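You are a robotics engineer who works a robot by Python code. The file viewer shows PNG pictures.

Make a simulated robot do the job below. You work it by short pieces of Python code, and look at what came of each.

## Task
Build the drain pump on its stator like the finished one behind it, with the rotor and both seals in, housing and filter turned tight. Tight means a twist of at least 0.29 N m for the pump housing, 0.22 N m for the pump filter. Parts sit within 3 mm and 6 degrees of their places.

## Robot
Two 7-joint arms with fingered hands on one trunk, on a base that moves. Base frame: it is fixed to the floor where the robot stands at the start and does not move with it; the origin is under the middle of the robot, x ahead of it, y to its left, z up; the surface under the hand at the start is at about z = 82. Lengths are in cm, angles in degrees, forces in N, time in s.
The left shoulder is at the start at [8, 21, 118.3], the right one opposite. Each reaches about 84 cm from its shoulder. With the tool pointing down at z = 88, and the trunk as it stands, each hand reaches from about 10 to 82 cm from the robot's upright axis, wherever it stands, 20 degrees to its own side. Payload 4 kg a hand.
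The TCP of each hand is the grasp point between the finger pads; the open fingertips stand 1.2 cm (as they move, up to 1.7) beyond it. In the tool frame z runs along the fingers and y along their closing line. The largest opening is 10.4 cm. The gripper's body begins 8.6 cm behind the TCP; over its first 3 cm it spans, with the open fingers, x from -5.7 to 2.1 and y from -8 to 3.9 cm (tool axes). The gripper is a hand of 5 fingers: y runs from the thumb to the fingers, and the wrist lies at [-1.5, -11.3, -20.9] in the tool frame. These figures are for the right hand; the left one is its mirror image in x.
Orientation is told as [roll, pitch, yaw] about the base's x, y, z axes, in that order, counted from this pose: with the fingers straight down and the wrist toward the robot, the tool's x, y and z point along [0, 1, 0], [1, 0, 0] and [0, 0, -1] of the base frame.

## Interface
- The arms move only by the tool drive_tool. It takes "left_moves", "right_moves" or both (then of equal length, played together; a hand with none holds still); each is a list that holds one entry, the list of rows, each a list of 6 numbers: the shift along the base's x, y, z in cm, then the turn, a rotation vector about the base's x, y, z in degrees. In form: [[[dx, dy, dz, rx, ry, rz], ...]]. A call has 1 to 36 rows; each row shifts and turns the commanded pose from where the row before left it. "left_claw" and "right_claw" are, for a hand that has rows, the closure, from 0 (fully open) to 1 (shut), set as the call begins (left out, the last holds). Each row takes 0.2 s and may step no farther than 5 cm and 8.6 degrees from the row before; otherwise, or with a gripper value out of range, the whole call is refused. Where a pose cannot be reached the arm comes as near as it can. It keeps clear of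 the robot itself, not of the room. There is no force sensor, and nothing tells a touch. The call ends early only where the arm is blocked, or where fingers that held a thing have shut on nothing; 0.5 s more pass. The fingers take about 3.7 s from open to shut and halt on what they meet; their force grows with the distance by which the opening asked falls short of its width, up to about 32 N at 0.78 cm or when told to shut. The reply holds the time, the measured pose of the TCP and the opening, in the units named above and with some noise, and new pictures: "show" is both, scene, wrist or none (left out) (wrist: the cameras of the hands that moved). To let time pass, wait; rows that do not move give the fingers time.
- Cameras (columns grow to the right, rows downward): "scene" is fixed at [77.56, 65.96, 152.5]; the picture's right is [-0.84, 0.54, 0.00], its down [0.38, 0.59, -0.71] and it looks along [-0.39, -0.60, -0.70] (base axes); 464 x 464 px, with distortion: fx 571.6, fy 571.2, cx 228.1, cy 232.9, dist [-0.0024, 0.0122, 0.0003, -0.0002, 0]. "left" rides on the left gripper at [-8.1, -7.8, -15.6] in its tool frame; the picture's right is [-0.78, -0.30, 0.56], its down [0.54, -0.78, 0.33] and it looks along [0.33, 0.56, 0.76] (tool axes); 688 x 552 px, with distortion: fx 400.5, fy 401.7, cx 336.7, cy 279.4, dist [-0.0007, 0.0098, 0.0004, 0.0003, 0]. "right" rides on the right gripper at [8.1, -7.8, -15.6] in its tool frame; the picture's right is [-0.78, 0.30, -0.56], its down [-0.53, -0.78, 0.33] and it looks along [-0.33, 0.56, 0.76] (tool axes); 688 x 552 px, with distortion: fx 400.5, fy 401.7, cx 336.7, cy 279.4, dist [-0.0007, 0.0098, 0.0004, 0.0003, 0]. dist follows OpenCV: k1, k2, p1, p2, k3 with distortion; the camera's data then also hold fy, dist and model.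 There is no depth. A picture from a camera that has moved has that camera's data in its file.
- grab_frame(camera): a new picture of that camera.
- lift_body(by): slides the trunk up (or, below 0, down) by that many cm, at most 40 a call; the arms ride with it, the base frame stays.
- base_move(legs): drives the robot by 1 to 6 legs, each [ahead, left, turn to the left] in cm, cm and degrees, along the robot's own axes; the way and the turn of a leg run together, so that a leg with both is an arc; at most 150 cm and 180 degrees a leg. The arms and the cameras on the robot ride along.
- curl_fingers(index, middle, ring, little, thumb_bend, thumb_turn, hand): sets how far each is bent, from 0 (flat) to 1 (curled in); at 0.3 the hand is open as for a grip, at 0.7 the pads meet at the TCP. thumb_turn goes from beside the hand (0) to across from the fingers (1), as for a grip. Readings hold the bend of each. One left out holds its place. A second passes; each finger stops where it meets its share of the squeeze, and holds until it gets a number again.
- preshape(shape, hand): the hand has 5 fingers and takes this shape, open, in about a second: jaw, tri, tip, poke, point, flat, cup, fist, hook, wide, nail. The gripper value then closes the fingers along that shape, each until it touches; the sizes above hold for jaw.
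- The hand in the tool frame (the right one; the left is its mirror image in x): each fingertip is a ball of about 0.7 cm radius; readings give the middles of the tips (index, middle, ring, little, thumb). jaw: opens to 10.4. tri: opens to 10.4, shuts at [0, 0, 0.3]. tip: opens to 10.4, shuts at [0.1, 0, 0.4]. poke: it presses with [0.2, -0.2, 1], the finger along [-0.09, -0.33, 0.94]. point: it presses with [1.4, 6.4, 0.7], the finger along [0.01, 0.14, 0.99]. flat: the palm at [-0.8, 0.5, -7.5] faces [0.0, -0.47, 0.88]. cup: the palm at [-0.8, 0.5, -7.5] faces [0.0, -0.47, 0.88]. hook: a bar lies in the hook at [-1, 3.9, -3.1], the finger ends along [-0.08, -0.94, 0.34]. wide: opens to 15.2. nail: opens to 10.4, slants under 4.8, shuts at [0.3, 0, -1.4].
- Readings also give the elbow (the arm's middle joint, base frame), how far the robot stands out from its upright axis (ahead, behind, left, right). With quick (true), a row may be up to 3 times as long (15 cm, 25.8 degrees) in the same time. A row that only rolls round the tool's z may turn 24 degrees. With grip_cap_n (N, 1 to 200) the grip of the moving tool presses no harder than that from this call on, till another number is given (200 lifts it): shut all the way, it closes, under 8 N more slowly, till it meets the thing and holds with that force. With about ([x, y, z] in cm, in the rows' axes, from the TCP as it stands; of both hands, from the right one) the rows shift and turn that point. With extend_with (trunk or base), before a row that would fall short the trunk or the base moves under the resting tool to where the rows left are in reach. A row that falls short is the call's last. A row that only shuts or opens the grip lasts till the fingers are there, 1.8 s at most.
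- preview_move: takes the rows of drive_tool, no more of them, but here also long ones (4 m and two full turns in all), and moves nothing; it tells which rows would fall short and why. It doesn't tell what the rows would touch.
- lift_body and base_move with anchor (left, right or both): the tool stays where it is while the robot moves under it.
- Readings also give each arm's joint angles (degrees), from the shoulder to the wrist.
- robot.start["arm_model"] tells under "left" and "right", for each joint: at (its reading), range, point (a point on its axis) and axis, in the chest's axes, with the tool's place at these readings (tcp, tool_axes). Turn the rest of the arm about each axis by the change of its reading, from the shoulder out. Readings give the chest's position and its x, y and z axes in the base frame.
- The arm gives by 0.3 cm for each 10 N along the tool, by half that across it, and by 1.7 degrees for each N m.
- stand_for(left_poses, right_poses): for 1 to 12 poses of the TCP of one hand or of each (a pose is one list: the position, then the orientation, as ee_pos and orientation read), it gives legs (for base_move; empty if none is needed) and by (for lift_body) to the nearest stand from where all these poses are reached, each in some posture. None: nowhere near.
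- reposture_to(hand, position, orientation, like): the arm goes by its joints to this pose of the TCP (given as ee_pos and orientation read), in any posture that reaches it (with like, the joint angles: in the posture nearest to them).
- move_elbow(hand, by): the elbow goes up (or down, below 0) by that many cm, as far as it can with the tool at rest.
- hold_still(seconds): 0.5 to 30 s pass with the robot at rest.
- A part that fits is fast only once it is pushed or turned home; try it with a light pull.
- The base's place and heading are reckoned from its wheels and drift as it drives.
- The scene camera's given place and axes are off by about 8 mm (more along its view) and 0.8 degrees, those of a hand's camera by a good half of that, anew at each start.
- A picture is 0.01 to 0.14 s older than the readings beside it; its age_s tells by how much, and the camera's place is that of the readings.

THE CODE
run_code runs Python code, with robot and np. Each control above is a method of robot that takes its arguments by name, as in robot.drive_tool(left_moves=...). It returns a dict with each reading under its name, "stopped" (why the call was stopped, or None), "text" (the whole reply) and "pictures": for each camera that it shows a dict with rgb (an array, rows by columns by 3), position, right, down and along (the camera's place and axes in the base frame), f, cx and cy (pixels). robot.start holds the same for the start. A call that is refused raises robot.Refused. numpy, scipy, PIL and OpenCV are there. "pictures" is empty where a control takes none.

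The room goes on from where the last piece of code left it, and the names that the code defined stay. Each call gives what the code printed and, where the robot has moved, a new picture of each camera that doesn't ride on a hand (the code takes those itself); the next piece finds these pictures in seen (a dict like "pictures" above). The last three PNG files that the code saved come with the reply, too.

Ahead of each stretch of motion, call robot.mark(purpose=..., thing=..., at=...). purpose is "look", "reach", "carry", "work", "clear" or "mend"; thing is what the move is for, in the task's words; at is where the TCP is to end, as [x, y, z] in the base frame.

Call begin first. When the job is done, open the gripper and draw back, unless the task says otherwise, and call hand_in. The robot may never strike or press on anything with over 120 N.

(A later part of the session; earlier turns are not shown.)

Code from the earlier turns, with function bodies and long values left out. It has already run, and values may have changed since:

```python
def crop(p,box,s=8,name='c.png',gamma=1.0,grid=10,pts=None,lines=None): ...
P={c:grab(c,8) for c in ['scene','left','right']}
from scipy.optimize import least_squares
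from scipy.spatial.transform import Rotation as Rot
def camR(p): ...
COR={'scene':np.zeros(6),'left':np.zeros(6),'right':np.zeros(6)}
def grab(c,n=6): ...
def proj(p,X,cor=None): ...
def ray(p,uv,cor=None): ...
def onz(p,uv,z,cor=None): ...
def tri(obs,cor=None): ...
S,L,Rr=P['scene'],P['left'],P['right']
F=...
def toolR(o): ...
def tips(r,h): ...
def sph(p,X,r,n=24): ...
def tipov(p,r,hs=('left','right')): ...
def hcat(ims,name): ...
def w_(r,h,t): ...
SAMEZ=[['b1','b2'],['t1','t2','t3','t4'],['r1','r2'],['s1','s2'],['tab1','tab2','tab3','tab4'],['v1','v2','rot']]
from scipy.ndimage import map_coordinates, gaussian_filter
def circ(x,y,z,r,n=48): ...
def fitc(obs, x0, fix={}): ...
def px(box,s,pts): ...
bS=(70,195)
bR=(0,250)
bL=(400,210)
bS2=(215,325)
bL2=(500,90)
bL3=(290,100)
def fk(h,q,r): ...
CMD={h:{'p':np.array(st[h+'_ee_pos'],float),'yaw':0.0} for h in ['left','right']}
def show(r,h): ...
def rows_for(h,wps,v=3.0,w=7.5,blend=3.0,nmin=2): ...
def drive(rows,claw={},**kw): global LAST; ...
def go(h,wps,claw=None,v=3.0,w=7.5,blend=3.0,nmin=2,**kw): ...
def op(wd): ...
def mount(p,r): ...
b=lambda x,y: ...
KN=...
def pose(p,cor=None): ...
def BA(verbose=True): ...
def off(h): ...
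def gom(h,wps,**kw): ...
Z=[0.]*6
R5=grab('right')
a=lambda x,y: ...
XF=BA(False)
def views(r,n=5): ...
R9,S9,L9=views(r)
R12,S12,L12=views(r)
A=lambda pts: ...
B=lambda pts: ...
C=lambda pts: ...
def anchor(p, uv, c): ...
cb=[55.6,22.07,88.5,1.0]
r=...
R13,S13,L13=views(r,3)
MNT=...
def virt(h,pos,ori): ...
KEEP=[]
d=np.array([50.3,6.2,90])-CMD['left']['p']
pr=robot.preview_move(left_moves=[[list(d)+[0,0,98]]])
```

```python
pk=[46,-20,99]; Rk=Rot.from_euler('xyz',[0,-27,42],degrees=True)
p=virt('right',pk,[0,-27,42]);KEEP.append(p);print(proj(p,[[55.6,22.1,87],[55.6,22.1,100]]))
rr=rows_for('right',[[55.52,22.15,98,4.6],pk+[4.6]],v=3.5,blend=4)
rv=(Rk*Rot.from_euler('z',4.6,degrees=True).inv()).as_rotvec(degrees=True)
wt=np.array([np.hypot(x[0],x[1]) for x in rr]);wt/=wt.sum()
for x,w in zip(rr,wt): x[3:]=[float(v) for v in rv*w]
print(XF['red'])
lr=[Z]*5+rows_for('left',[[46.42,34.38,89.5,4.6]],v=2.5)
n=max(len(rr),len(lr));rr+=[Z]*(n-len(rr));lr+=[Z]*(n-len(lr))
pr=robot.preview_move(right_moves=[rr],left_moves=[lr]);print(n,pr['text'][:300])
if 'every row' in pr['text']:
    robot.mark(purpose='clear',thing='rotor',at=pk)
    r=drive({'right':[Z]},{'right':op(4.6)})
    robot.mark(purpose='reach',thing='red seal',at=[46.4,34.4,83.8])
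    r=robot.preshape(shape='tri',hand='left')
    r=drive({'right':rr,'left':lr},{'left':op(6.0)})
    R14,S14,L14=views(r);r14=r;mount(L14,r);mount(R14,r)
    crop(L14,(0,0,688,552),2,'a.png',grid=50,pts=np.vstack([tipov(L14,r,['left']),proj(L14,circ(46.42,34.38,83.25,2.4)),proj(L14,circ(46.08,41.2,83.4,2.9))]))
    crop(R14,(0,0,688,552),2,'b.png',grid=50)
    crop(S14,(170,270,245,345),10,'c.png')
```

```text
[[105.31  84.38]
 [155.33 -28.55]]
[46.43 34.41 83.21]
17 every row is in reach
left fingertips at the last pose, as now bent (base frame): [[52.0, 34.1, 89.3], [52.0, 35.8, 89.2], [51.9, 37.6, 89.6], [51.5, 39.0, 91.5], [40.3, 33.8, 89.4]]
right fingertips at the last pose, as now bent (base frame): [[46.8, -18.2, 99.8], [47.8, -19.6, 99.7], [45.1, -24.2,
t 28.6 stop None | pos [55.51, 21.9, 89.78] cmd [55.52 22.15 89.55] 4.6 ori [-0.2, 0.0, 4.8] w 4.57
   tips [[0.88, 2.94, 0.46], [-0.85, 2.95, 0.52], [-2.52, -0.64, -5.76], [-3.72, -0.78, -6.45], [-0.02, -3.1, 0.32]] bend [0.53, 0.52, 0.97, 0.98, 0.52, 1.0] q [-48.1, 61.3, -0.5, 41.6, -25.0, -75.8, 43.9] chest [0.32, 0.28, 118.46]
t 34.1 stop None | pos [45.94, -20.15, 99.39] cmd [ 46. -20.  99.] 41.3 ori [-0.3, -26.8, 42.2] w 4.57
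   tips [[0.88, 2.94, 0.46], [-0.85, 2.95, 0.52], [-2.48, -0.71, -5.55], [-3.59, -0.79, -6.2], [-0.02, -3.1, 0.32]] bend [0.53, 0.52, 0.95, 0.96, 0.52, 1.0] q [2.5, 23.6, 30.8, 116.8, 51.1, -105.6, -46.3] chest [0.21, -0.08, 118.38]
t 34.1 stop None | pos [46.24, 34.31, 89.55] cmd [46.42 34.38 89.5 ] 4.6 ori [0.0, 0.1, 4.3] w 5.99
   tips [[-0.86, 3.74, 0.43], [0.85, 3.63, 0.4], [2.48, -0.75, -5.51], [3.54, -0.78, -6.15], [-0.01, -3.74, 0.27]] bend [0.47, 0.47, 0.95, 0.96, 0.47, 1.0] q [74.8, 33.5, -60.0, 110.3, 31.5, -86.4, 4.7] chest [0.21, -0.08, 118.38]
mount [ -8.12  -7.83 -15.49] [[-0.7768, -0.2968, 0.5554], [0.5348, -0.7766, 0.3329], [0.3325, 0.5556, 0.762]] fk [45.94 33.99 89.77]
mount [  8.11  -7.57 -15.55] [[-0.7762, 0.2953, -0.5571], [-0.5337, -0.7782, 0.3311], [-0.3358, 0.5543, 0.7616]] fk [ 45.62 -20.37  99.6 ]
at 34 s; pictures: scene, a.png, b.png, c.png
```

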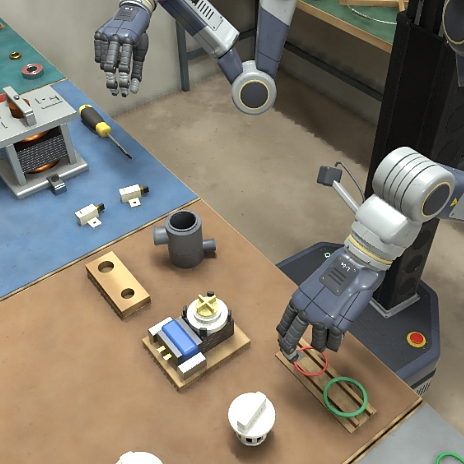

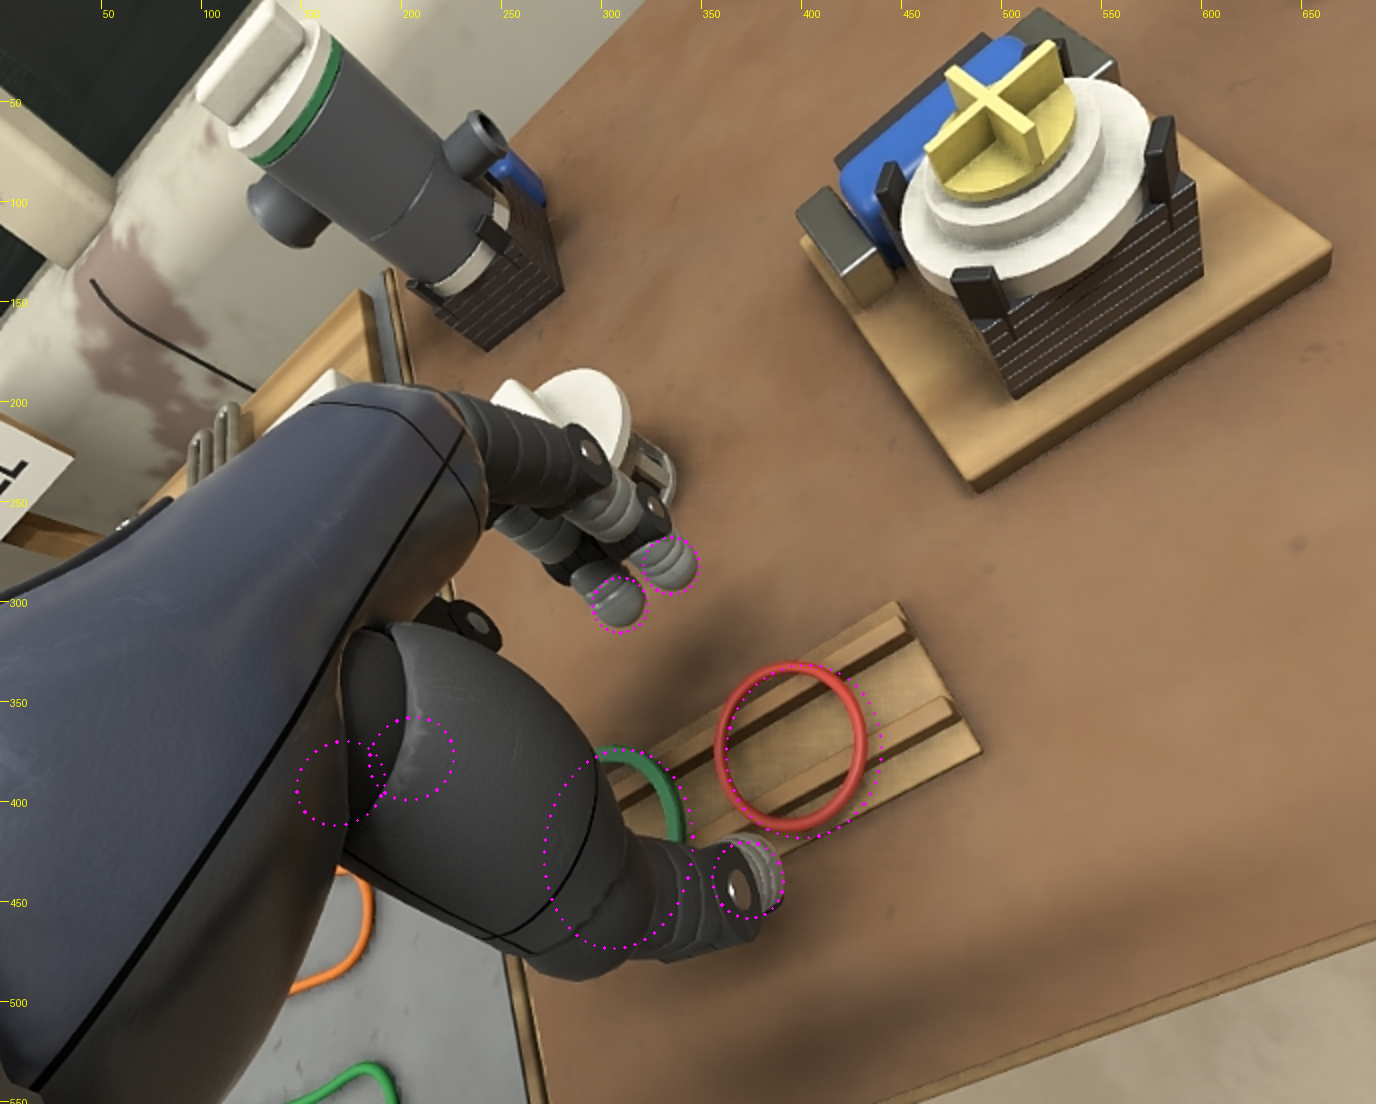

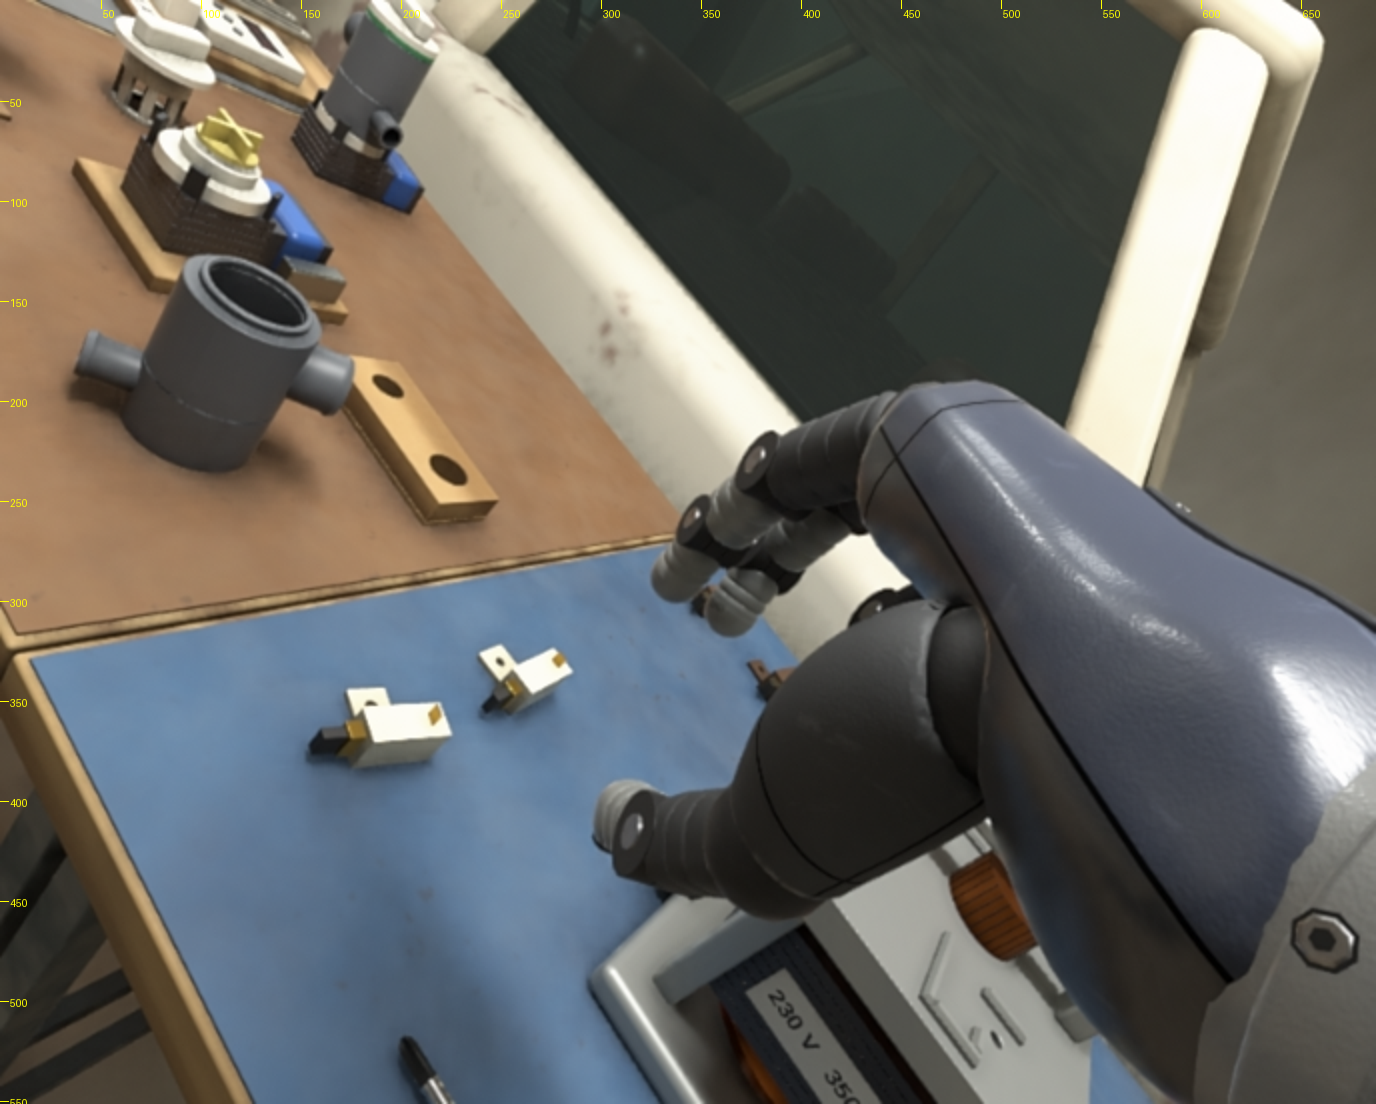

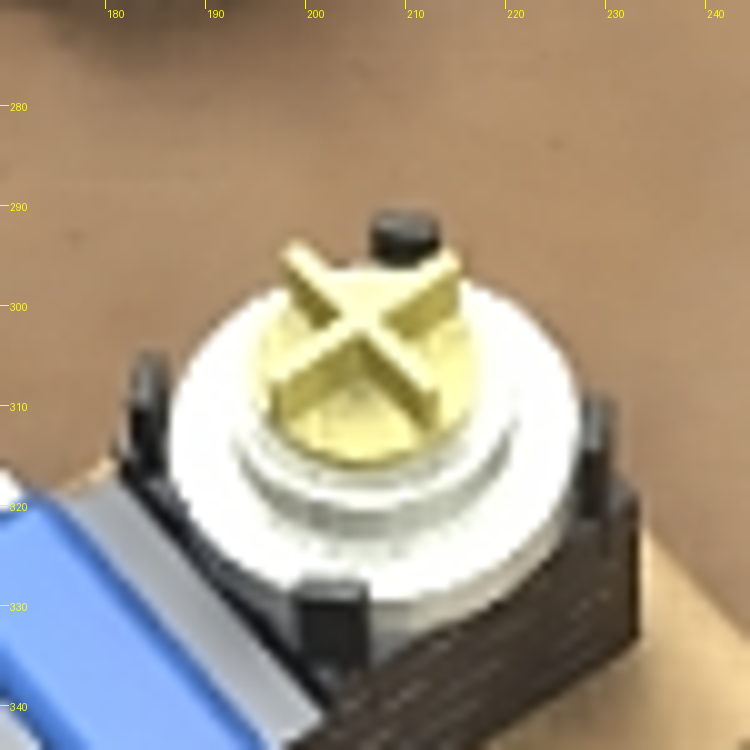

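```python
crop(L14,(390,0,680,260),5,'a.png',gamma=.7)
crop(L14,(280,250,510,470),5,'b.png',gamma=.8)
crop(R14,(20,0,260,270),5,'c.png',gamma=.8)
```

```text
at 34 s; pictures: a.png, b.png, c.png
```

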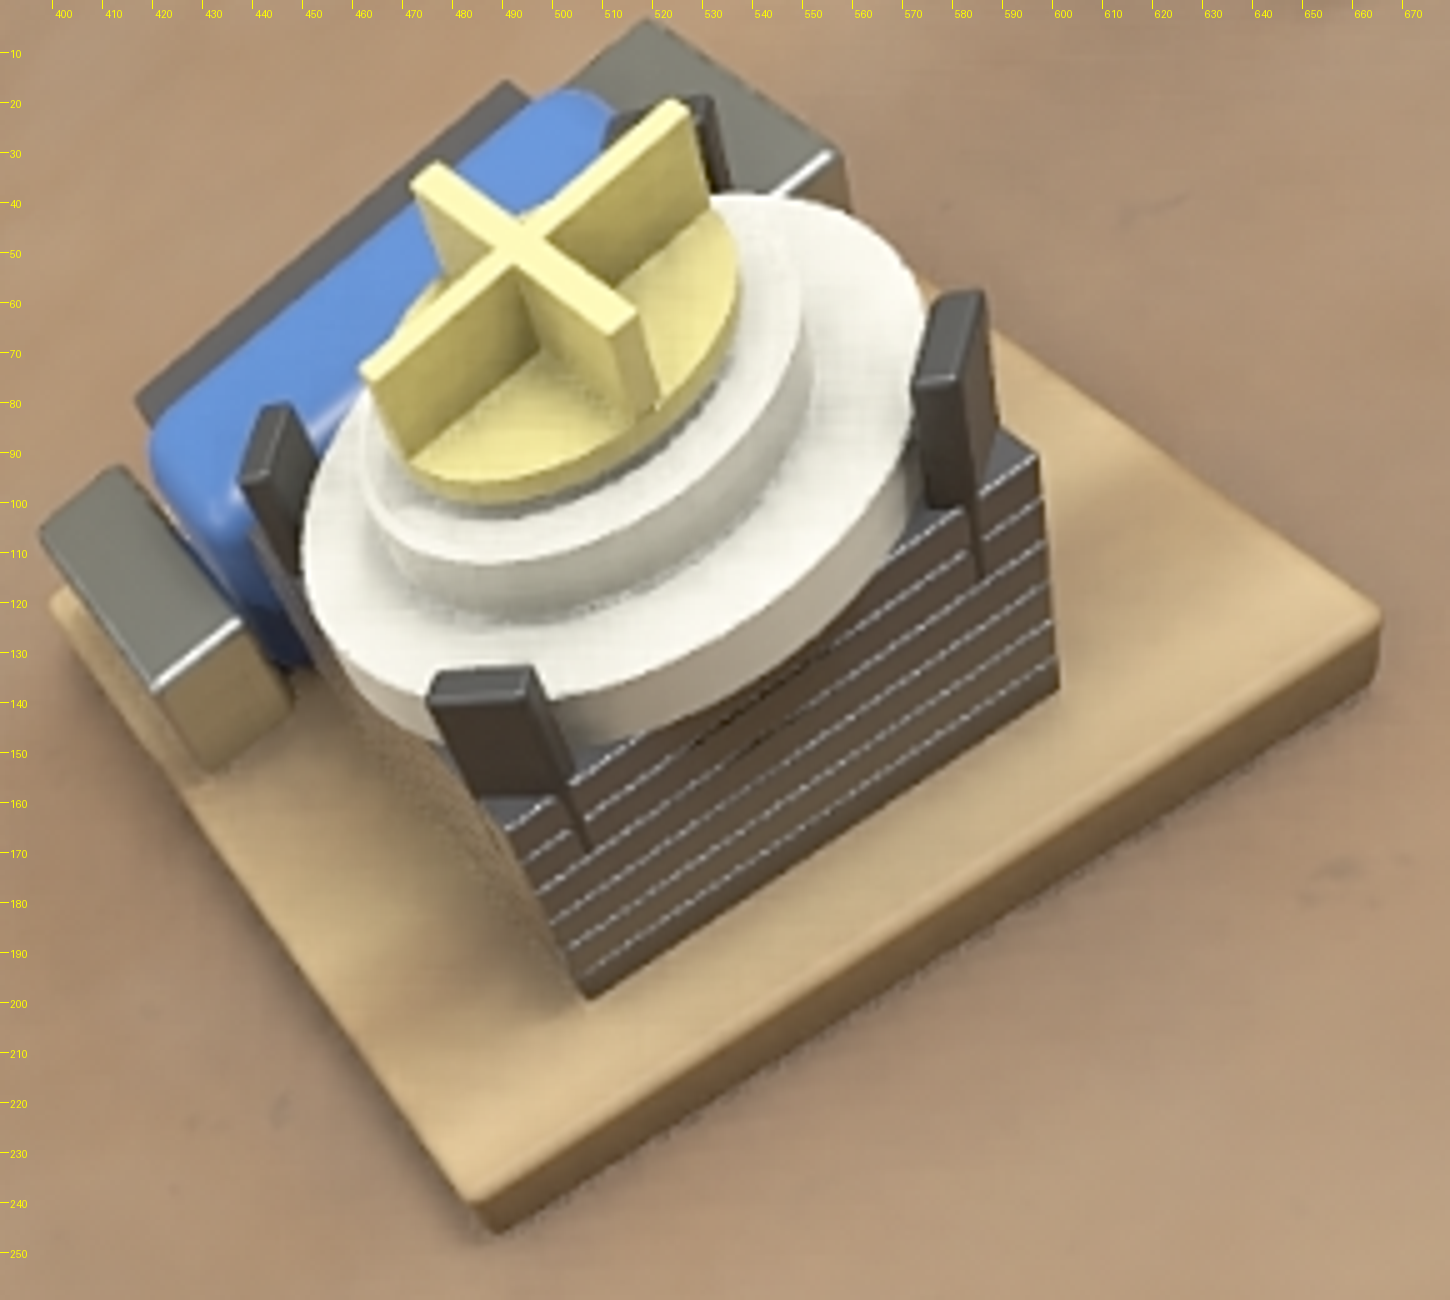

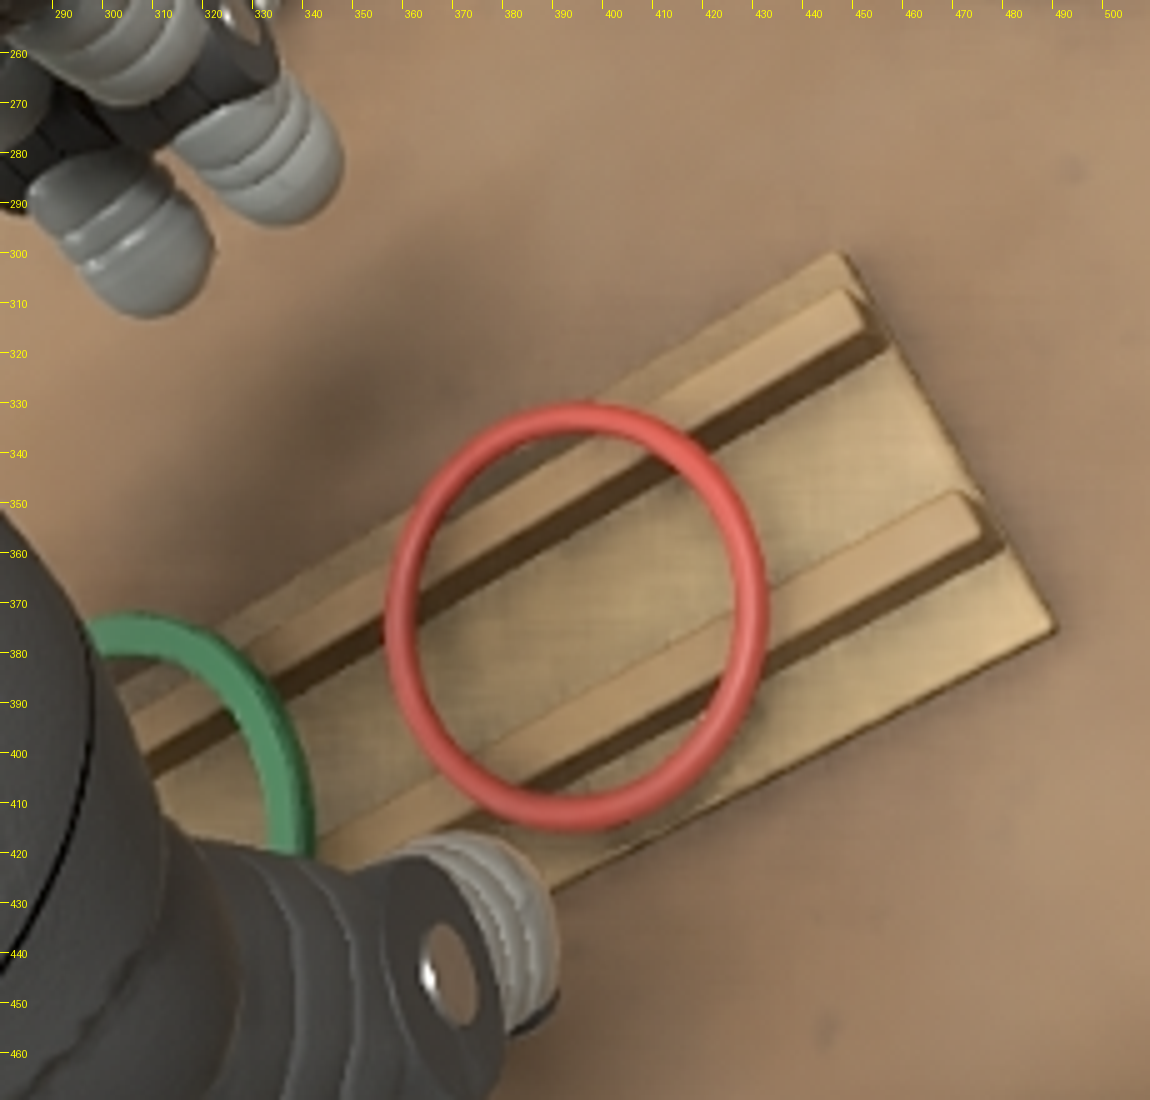

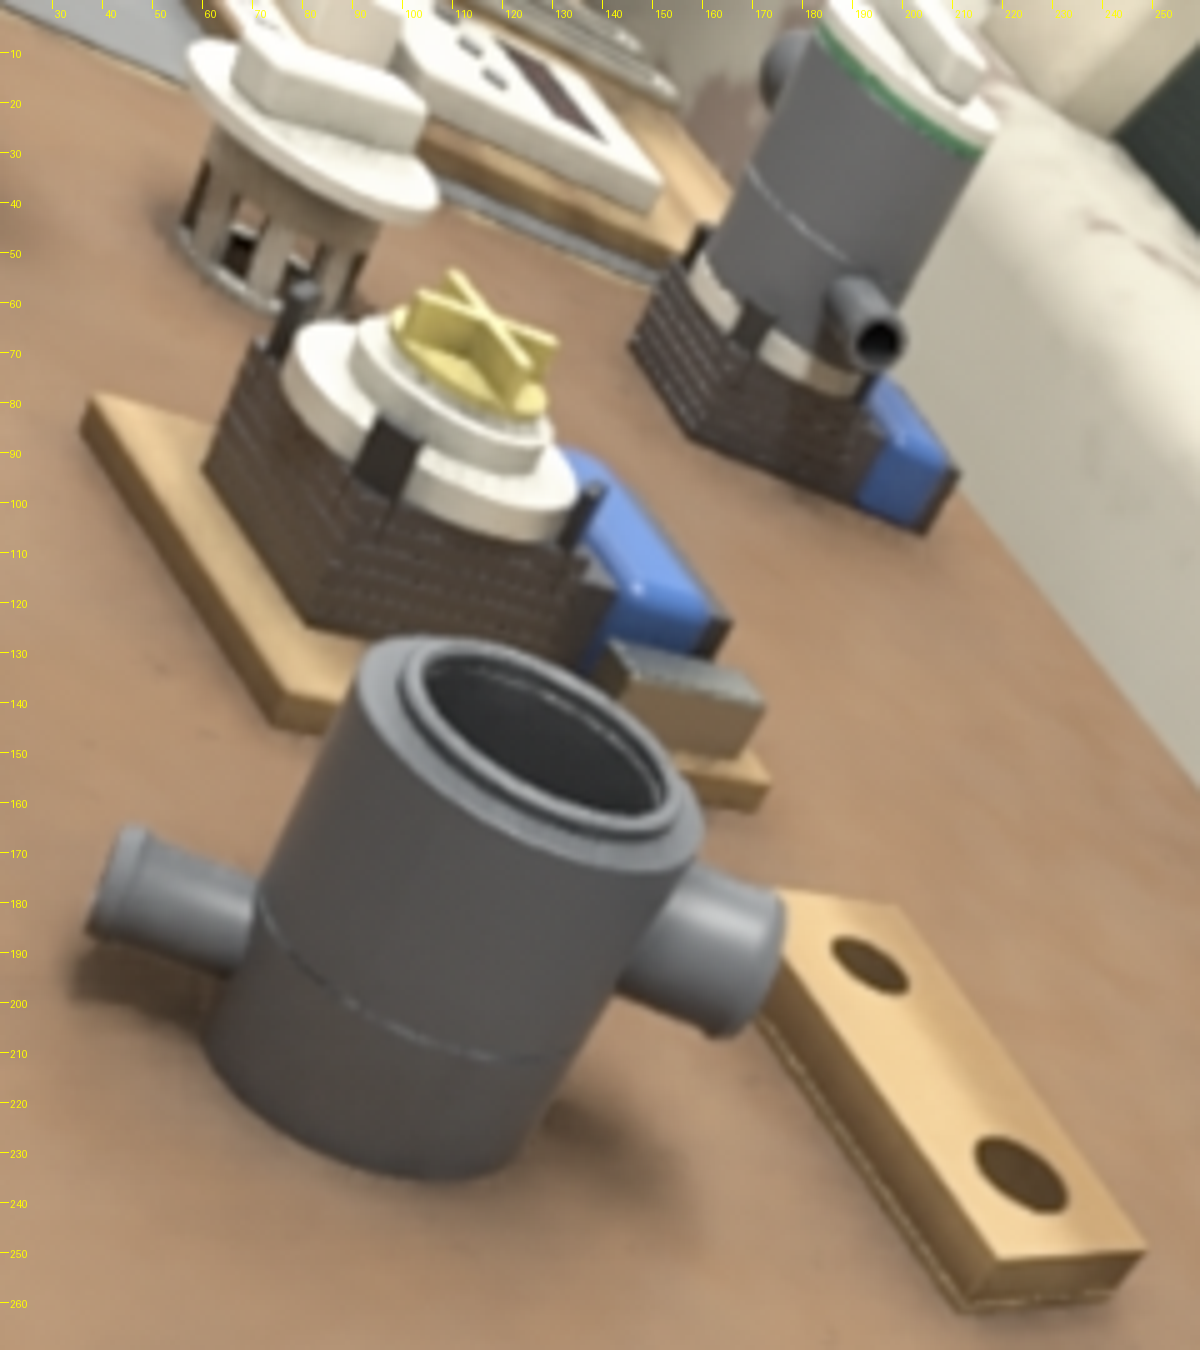

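```python
a=lambda x,y:(L14,px((390,0),5,[(x,y)])[0]); b=lambda x,y:(L14,px((280,250),5,[(x,y)])[0]); c=lambda x,y:(R14,px((20,0),5,[(x,y)])[0])
F['b1']+=[a(468,1207),c(93,393)];F['b2'].append(a(47,600));F['b3'].append(c(772,775))
F['b4']=[a(1386,615),c(285,699)];SAMEZ[0].append('b4')
F['tab1']+=[a(950,335),c(400,422)];F['tab2']+=[a(480,683),c(303,290)];F['tab3'].append(a(267,443));F['tab4'].append(c(597,490))
F['blk']+=[a(648,15),c(767,705)]
F['t1'].append(b(840,249));F['t4'].append(b(1056,623))
F['r3'].append(c(998,1259));F['r2'].append(c(897,907))
F['rot2']=[a(519,242),c(490,322),(S14,px((170,270),10,[(358,322)])[0])]
F['sb1']=[a(588,1001),c(201,467),(L,px(bL2,7,[(699,981)])[0]),(R5,px((170,220),5,[(138,875)])[0]),(S,px(bS,6,[(984,830)])[0])]
F['sb2']=[a(1062,688),c(308,626),(L,px(bL2,7,[(1090,718)])[0]),(R5,px((170,220),5,[(505,1061)])[0])];SAMEZ[0]+=['sb1','sb2']
T=tips(r14,'left')
KN+=[(L14,T[0],b(280,160)[1],1.5),(L14,T[1],b(149,252)[1],1.5),(L14,T[4],b(470,928)[1],2.5)]
import inspect
def BA(verbose=True):
    keys=list(F); X0=np.array([tri(F[k])[0] for k in keys]); cams=['scene','left','right']
    ids=list(dict.fromkeys(id(p) for k in keys for p,_ in F[k] if p['cam']!='scene')); al=cams+ids; n=6*len(al)
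    def un(x): return {c:x[6*i:6*i+6] for i,c in enumerate(al)},dict(zip(keys,x[n:].reshape(-1,3)))
    def res(x):
        cor,X=un(x); r=[]
        r+=list(cor['scene']/[.7,.7,1.2,.8,.8,.8])
        for h in cams[1:]: r+=list(cor[h]/[.4,.4,.6,.45,.45,.45])
        for h in ids: r+=list(cor[h]/[.09,.09,.09,.08,.08,.08])
        for k in keys:
            for p,uv in F[k]: r+=list((proj(p,X[k],cor)[0]-uv)/(0.4 if p['cam']=='scene' else 0.6))
        for p,Xk,uv,s in KN: r+=list((proj(p,Xk,cor)[0]-uv)/s/1.3)
        for g in SAMEZ:
            z=np.array([X[k][2] for k in g]); r+=list((z-z.mean())/0.03)
        return np.array(r)
    s=least_squares(res,np.r_[np.concatenate([COR.get(c,np.zeros(6)) for c in al]),X0.ravel()],loss='soft_l1',f_scale=2,max_nfev=20)
    cor,X=un(s.x); COR.update(cor)
    print(list(cor.values()), 'cost',s.cost,len(s.fun)-len(s.x))
    if verbose:
        for i,k in enumerate(keys): print(k,X[k],[np.round(proj(p,X[k])[0]-uv,1).tolist() for p,uv in F[k]])
        print([np.round(proj(p,Xk)[0]-uv,1).tolist() for p,Xk,uv,s_ in KN])
    return X
XF=BA()
A=lambda pts:(L14,px((390,0),5,pts));B=lambda pts:(L14,px((280,250),5,pts));C=lambda pts:(R14,px((20,0),5,pts))
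print('red out',fitc([(L,px(bL,6,[(675,760),(840,615),(1015,775),(850,921)])),(S,px(bS2,7,[(548,250),(670,145),(792,255),(675,359)])),B([(384,620),(580,400),(770,610),(570,832)])],[46,34,83,2.2]))
print('red in',fitc([(L,px(bL,6,[(700,760),(840,640),(989,775),(850,895)])),(S,px(bS2,7,[(569,250),(670,166),(772,255),(675,338)])),B([(418,620),(580,433),(735,610),(570,795)])],[46,34,83,2.2]))
print('green out',fitc([(L,px(bL,6,[(288,980),(465,809),(649,995),(475,1168)])),(S,px(bS2,7,[(757,490),(900,361),(1067,510),(925,642)])),B([(130,611),(250,665),(303,830)])],[46,41,83,2.2]))
print('green in',fitc([(L,px(bL,6,[(318,980),(465,839),(616,995),(475,1136)])),(S,px(bS2,7,[(784,490),(900,386),(1041,510),(925,616)])),B([(130,653),(228,712),(268,830)])],[46,41,83,2.2]))
print('boss',fitc([A([(362,480),(400,545),(490,565),(650,510),(770,400),(801,300)]),C([(358,335),(420,405),(530,446),(553,425)]),(L9,px((530,0),5,[(228,850),(335,922),(504,790)]))],[55.6,22,88.5,2]))
print('flange',fitc([A([(302,550),(360,655),(600,692),(800,565),(922,310),(760,192)]),C([(294,345),(360,425),(545,508),(578,485)]),(L9,px((530,0),5,[(175,880),(420,700),(572,820)]))],[55.6,22,87.5,2.9]))
print('hous top',fitc([(Rr,px(bR,5,[(30,818),(180,858),(251,1000),(200,1160),(30,1293)])),(S,px(bS,6,[(571,168),(788,155),(682,240)])),C([(358,690),(420,636),(704,830),(640,873),(480,815)])],[50,5,90,2.6]))
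print('hous lip',fitc([(Rr,px(bR,5,[(20,863),(145,905),(197,1010),(150,1145),(20,1250)])),(S,px(bS,6,[(592,160),(764,145),(680,212)])),C([(408,675),(450,640),(682,800),(635,831),(510,785)])],[50,5,90,2.6]))
print('hous bore',fitc([(Rr,px(bR,5,[(20,882),(130,922),(173,1015),(130,1135),(20,1226)])),(S,px(bS,6,[(600,157),(754,146),(678,204),(678,98)])),C([(423,678),(460,652),(668,790),(625,816)])],[50,5,90,2.6]))
print('hous bottom',fitc([(S,px(bS,6,[(598,375),(640,426),(700,438),(770,412),(803,355)])),C([(205,1040),(290,1140),(430,1181),(515,1152)])],[50,5,82,2.6]))
print('big port',tri([c(752,962),(S,px(bS,6,[(508,243)])[0]),(Rr,px(bR,5,[(362,802)])[0])]))
print('small port',tri([c(114,882),(S,px(bS,6,[(868,296)])[0])]))
print('sample small port',tri([c(881,341),(L,px(bL3,9,[(876,386)])[0]),(L14,(243.5,66.5))]))
print('sample corners',tri([(L,px(bL3,9,[(735,1046)])[0]),(L14,(243.5,175.5)),c(627,345)]),tri([(L,px(bL3,9,[(1025,840)])[0]),(L14,(282,144.5)),c(690,437)]))
```

```text
[array([-0.68, -0.13, -0.12, -0.61, -0.99,  0.89]), array([-0.11,  0.14,  0.85,  0.19, -0.06,  0.43]), array([-0.1 ,  0.51, -0.24, -0.09, -0.39, -0.1 ]), array([-0.02, -0.02,  0.05,  0.02, -0.02,  0.  ]), array([ 0.01,  0.03, -0.03, -0.01,  0.02,  0.01]), array([-0.02, -0.04, -0.05,  0.02, -0.04, -0.02]), array([ 0.02,  0.01,  0.04, -0.  ,  0.02,  0.  ]), array([ 0.05,  0.07,  0.07, -0.05,  0.04,  0.02]), array([-0.06, -0.02, -0.07,  0.03, -0.04, -0.  ])] cost 43.25607315914965 158
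b1 [51.28 26.89 83.12] [[0.6, 0.0], [-0.1, -0.2], [0.1, -1.1], [-0.5, -0.5]]
b2 [63.58 27.8  83.15] [[-0.1, -0.0], [-0.2, 0.0], [0.2, 0.2], [-0.1, 0.2]]
bore [55.56 22.2  86.7 ] [[0.0, 0.0], [0.0, -0.0]]
red [46.39 34.5  83.4 ] [[-0.1, -0.0], [-0.0, 0.1]]
green [46.06 41.31 83.48] [[-0.1, -0.0], [-0.1, 0.2]]
t1 [49.45 30.32 82.24] [[-0.1, -0.2], [0.2, -0.2], [-0.3, 0.1]]
t2 [43.36 44.76 82.25] [[0.0, 0.1], [0.2, -0.1]]
t3 [48.28 45.18 82.25] [[0.1, 0.2], [0.4, -0.1]]
t4 [44.55 29.91 82.24] [[-0.1, -0.2], [-0.2, 0.0], [-0.0, 0.1]]
r1 [59.87 12.05 83.96] [[-0.6, 0.0], [-0.4, 0.4], [-0.0, 0.6], [0.3, -0.1]]
r2 [64.81 12.41 83.95] [[-0.3, 0.1], [-0.1, -0.1], [0.1, 0.0], [-0.1, 0.3], [0.0, -0.3]]
can [63.05  2.84 87.66] [[0.1, -0.0], [0.2, 0.0], [-0.1, -0.1]]
rot [62.54  9.73 88.91] [[0.4, 0.0], [0.4, 0.0], [-0.0, -0.2]]
s1 [60.02 -9.45 82.42] [[0.2, -0.0], [-0.0, 0.4], [0.2, -0.4]]
s2 [ 51.78 -10.21  82.42] [[-0.1, 0.0], [-0.1, 0.1]]
tab1 [53.5  19.81 88.34] [[-0.0, 0.0], [0.2, -0.0], [-0.1, 0.2], [0.1, 0.3]]
tab2 [53.15 24.32 88.34] [[-0.2, -0.1], [0.0, 0.2], [-0.1, 0.0], [0.1, 0.2], [0.3, 0.0]]
tab3 [57.65 24.65 88.32] [[0.3, -0.0], [-0.1, -0.3], [-0.1, 0.1], [-0.1, -0.2]]
tab4 [58.01 20.15 88.32] [[-0.4, -0.2], [-0.1, 0.2], [-0.2, -0.5]]
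v1 [62.43 11.24 88.91] [[-0.1, -0.3], [0.5, 0.0], [-0.0, -0.2]]
v2 [64.02  9.85 88.92] [[0.7, -0.3], [-0.3, -0.1], [-0.5, 0.4]]
r3 [60.8   0.12 83.94] [[0.1, 0.1], [0.0, 0.0], [0.2, -0.4]]
b3 [64.34 17.93 83.14] [[-0.2, -0.5], [0.4, -0.4], [0.5, 1.6]]
blk [63.29 18.3  85.14] [[-0.0, 0.0], [0.2, 0.1], [-0.0, -0.5], [0.0, 0.1], [0.1, -0.0]]
b4 [52.01 17.01 83.11] [[0.1, -0.2], [0.2, -2.2]]
rot2 [55.65 22.22 90.18] [[0.0, 0.1], [0.1, -0.1], [-0.1, -0.1]]
sb1 [52.73 24.7  83.19] [[0.4, 0.1], [-0.4, 1.0], [-0.3, 0.1], [0.1, -0.1], [0.1, 0.8]]
sb2 [53.15 19.34 83.16] [[0.0, -0.0], [-0.6, 0.9], [-0.2, 0.0], [0.0, -0.1]]
[[-0.5, 0.2], [0.3, 1.4], [2.3, -0.9], [0.3, -0.4], [-0.5, 0.1], [-0.2, 1.2], [-0.5, -4.7], [-1.8, 0.7], [-1.2, 0.9], [-0.6, 1.0], [0.5, -3.1], [1.0, 2.5], [1.0, 0.1], [1.7, 0.0], [-0.6, -0.2], [-0.4, -0.8], [-1.2, -0.3], [-0.3, 0.8], [-2.1, 0.7]]
red out (array([46.45, 34.55, 83.6 ,  2.41]), np.float64(0.04))
red in (array([46.44, 34.54, 83.55,  2.  ]), np.float64(0.04))
green out (array([46.12, 41.33, 83.72,  2.9 ]), np.float64(0.03))
green in (array([46.1 , 41.34, 83.72,  2.39]), np.float64(0.05))
boss (array([55.55, 22.2 , 88.53,  2.01]), np.float64(0.13))
flange (array([55.53, 22.2 , 87.67,  2.89]), np.float64(0.11))
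hous top (array([50.33,  6.39, 89.91,  2.88]), np.float64(0.11))
hous lip (array([50.33,  6.37, 90.35,  2.29]), np.float64(0.13))
hous bore (array([50.34,  6.37, 90.35,  2.04]), np.float64(0.09))
hous bottom (array([50.28,  6.34, 82.08,  2.83]), np.float64(0.1))
big port (array([54.69,  4.39, 87.68]), [array([-0.5, -0.2]), array([-0.7,  0. ]), array([-0.8,  0.7])])
small port (array([46.04,  8.46, 84.07]), [array([-1. , -0.4]), array([-0.5,  0. ])])
sample small port (array([74.58, 36.42, 88.63]), [array([-0.4, -0. ]), array([-0.6,  0.1]), array([ 0.6, -0.9])])
sample corners (array([72.03, 43.85, 82.1 ]), [array([ 0.4, -0.1]), array([-0.8,  0.2]), array([0. , 0.2])]) (array([71.79, 38.48, 82.22]), [array([ 0.2, -0.2]), array([-0.7, -0.1]), array([-0.2,  0.2])])
at 34 s; pictures: none, as the robot has not moved
```

```python
def rel(h,ds,**kw):
    c=CMD[h]; b=np.r_[c['p'],c['yaw']]; return go(h,[b+np.array(d) for d in ds],**kw)
r=rel('left',[[.23,.21,-5.45,.2]],v=2)
L15=grab('left');S15=grab('scene');mount(L15,r)
crop(L15,(250,240,450,470),5,'a.png',pts=np.vstack([tipov(L15,r,['left']),proj(L15,circ(46.44,34.54,83.55,2.41))]))
crop(S15,(260,300,370,410),8,'b.png',pts=tipov(S15,r,['left']))
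```

```text
t 35.4 stop None | pos [46.47, 34.44, 83.99] cmd [46.65 34.59 84.05] 4.8 ori [0.0, 0.1, 4.8] w 5.99
   tips [[-0.86, 3.74, 0.43], [0.85, 3.63, 0.4], [2.48, -0.75, -5.51], [3.54, -0.78, -6.15], [-0.01, -3.74, 0.27]] bend [0.47, 0.47, 0.95, 0.96, 0.47, 1.0] q [78.8, 24.9, -63.8, 105.8, 25.5, -78.2, -1.2] chest [0.21, -0.08, 118.38]
mount [ -8.07  -7.88 -15.5 ] [[-0.7769, -0.2959, 0.5557], [0.5339, -0.7774, 0.3325], [0.3336, 0.555, 0.762]] fk [46.2  34.22 84.36]
at 35 s; pictures: scene, a.png, b.png
```

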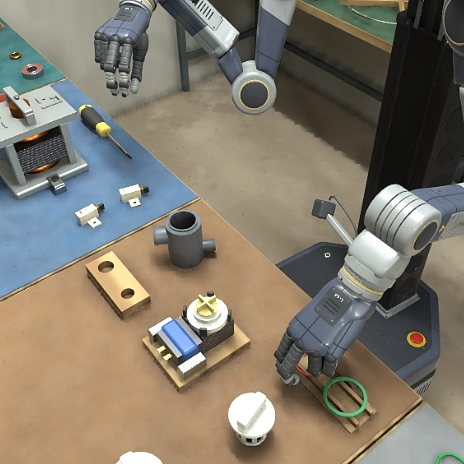

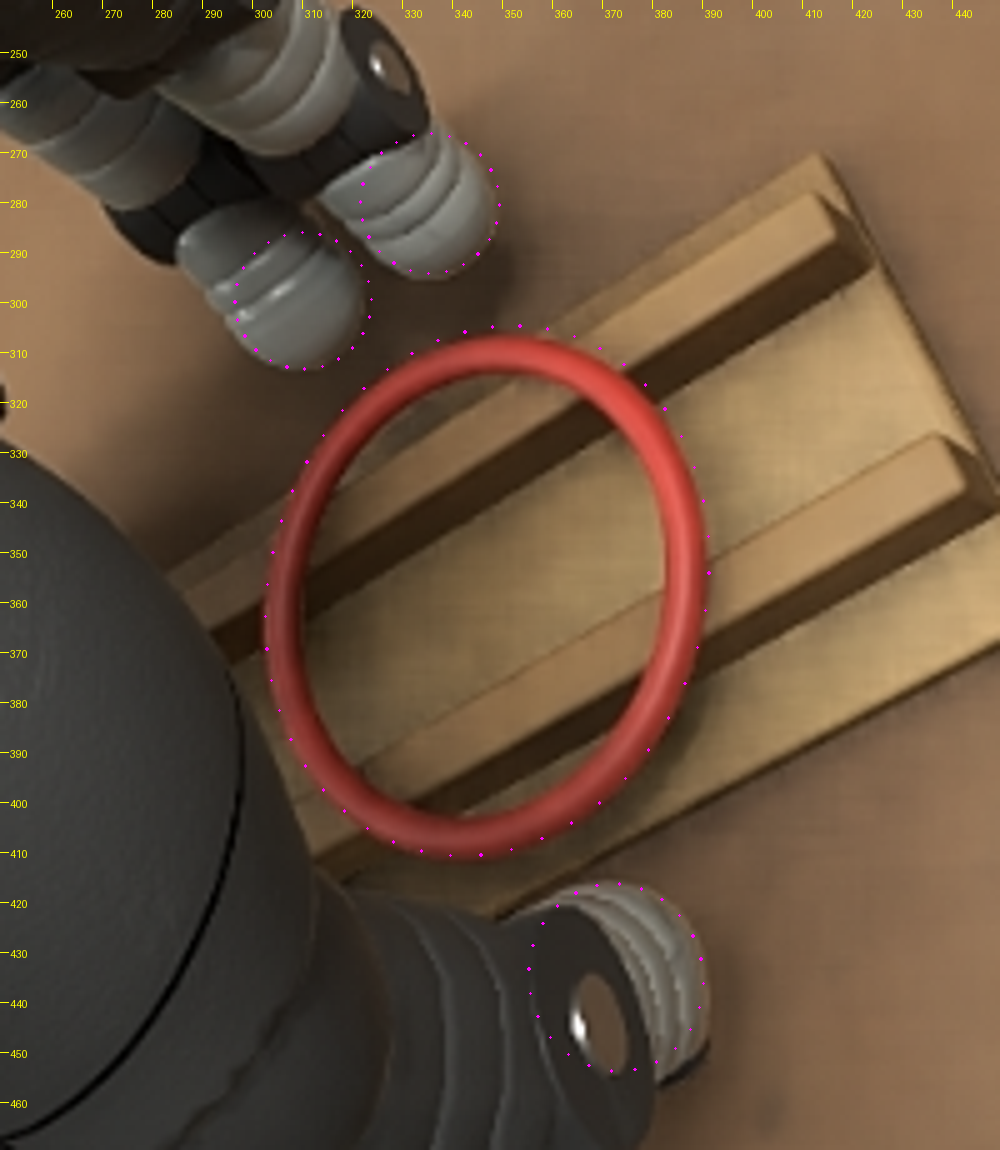

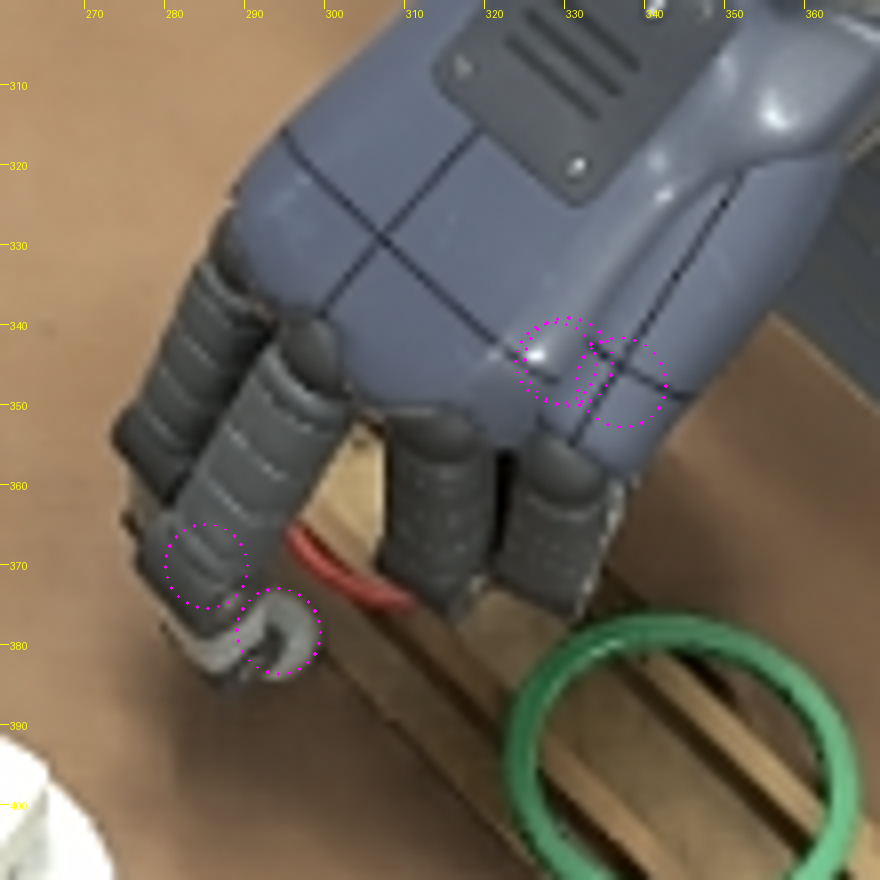

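```python
r=drive({'left':[Z]},{'left':1.0},grip_cap_n=8)
L16=grab('left',3)
if 3.8<r['left_gripper_width']<5.0:
    robot.mark(purpose='carry',thing='red seal',at=[55.6,22.2,88.8])
    r=rel('left',[[0,0,3,0]],v=1.2)
L17=grab('left');mount(L17,r);r17=r
hcat([crop(L16,(270,260,430,450),4,None),crop(L17,(270,260,430,450),4,None)],'a.png')
```

```text
t 37.1 stop None | pos [46.49, 34.31, 84.32] cmd [46.65 34.59 84.05] 4.8 ori [0.0, 0.1, 4.8] w 4.14
   tips [[-0.88, 2.65, 0.4], [0.9, 2.68, 0.3], [2.38, -0.69, -6.0], [3.55, -0.77, -6.58], [0.06, -2.91, 0.36]] bend [0.56, 0.55, 0.98, 0.99, 0.53, 1.0] q [78.7, 25.1, -63.8, 105.8, 25.6, -78.4, -1.1] chest [0.19, -0.1, 118.39]
t 38.6 stop None | pos [46.45, 34.5, 87.25] cmd [46.65 34.59 87.05] 4.8 ori [-0.1, 0.2, 4.9] w 3.34
   tips [[-0.86, 2.17, 0.34], [0.94, 2.32, 0.44], [2.53, -0.4, -6.53], [3.66, -0.53, -7.01], [0.07, -2.49, 0.35]] bend [0.58, 0.58, 1.0, 1.0, 0.56, 1.0] q [75.7, 29.6, -60.7, 108.3, 28.5, -83.2, 2.1] chest [0.21, -0.08, 118.38]
mount [ -8.2   -7.89 -15.47] [[-0.775, -0.2968, 0.5579], [0.5365, -0.7756, 0.3327], [0.334, 0.5572, 0.7603]] fk [46.19 34.24 87.53]
at 39 s; pictures: scene, a.png
```

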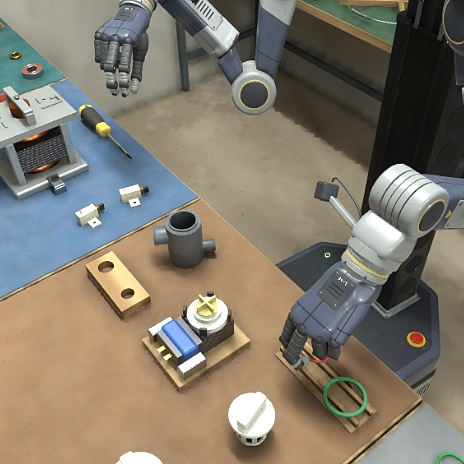

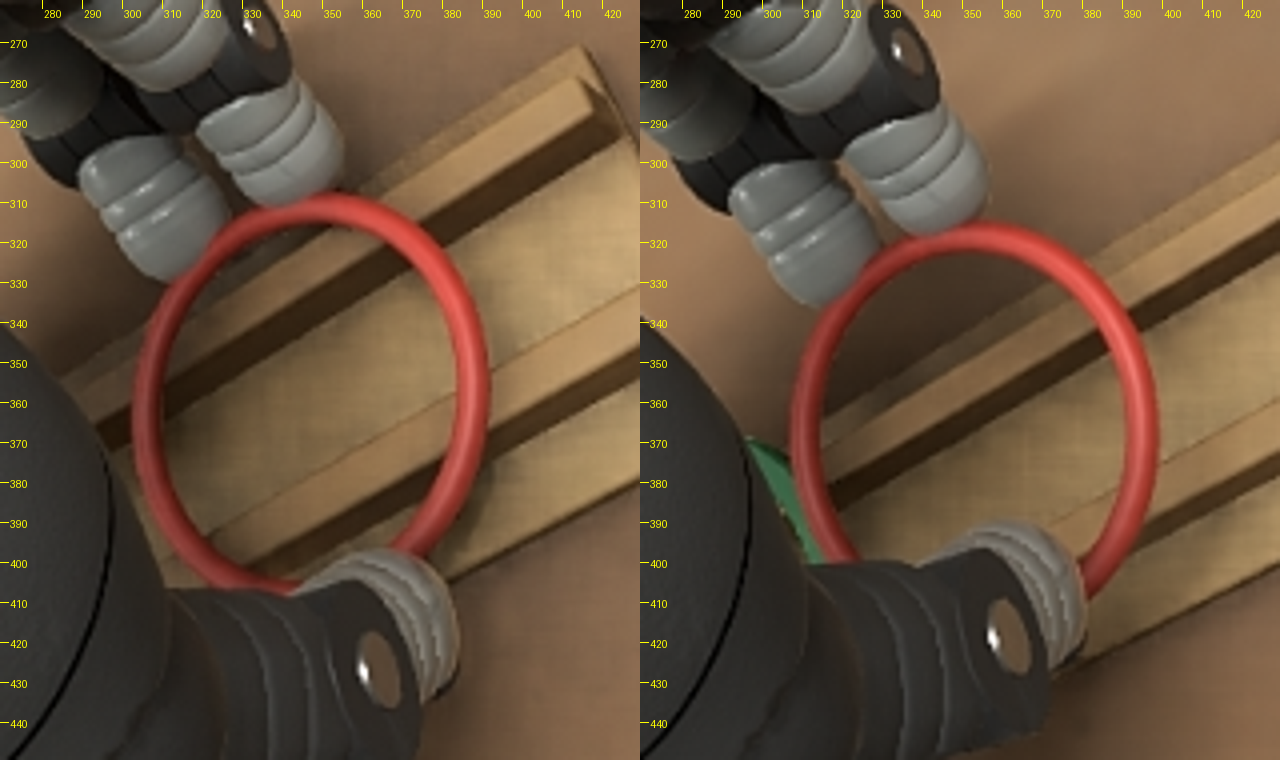

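```python
L18=grab('left');S18=grab('scene');R18=grab('right')
def ringpts(p,box,col='r'):
    a=p['rgb'];x0,y0,x1,y1=box
    m=((a[...,0]-a[...,1])/(a[...,0]+a[...,1]+1)>0.27) if col=='r' else ((a[...,1]-a[...,0])/(a[...,0]+a[...,1]+1)>0.08)
    mm=np.zeros_like(m);mm[y0:y1,x0:x1]=m[y0:y1,x0:x1]
    return mm
def centerline(mm,c,wmin=5,wmax=11,rmax=70,n=72):
    out=[];inn=[];mid=[]
    for t in np.linspace(0,2*np.pi,n,endpoint=False):
        rs=np.arange(3,rmax,.25);v=map_coordinates(mm.astype(float),[c[1]+rs*np.sin(t),c[0]+rs*np.cos(t)],order=1)>.5
        if v.any():
            i=np.where(v)[0];w=rs[i[-1]]-rs[i[0]]
            if wmin<w<wmax: m=rs[i].mean();mid.append((c[0]+m*np.cos(t),c[1]+m*np.sin(t)))
    return np.array(mid)
def fit5(obs,x0,rad):
    def res(v):
        n=np.array([v[3],v[4],1.]);n/=np.linalg.norm(n);o_=[]
        for p,uv in obs:
            o,d=ray(p,uv);t=((v[:3]-o)@n)/(d@n);o_+=list(np.linalg.norm(o+d*t[:,None]-v[:3],axis=1)-rad)
        return np.array(o_)
    s=least_squares(res,np.r_[x0,0,0],loss='soft_l1',f_scale=.03);return s.x[:3],np.degrees(s.x[3:]),s.fun.std().round(3),len(s.fun)
for p in (L15,L16,L17,L18):
    uv=centerline(ringpts(p,(290,290,420,430)),(350,362)); print(fit5([(p,uv)],[46.4,34.5,p['position'][2]-16],2.205),p['position'])
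hcat([crop(L18,(270,260,430,450),5,None,pts=uv),crop(S18,(270,320,350,390),8,None)],'a.png')
```

```text
(array([46.4 , 34.59, 83.5 ]), array([-0.4,  0.4]), np.float64(0.018), 67) [39.32 25.74 99.5 ]
(array([46.41, 34.62, 83.61]), array([-2.6 , -1.28]), np.float64(0.025), 59) [39.34 25.64 99.79]
(array([46.11, 34.65, 86.15]), array([-10.51,  -1.76]), np.float64(0.02), 55) [ 39.34  25.69 102.76]
(array([46.11, 34.65, 86.15]), array([-10.55,  -1.69]), np.float64(0.02), 55) [ 39.34  25.69 102.76]
at 39 s; pictures: a.png
```

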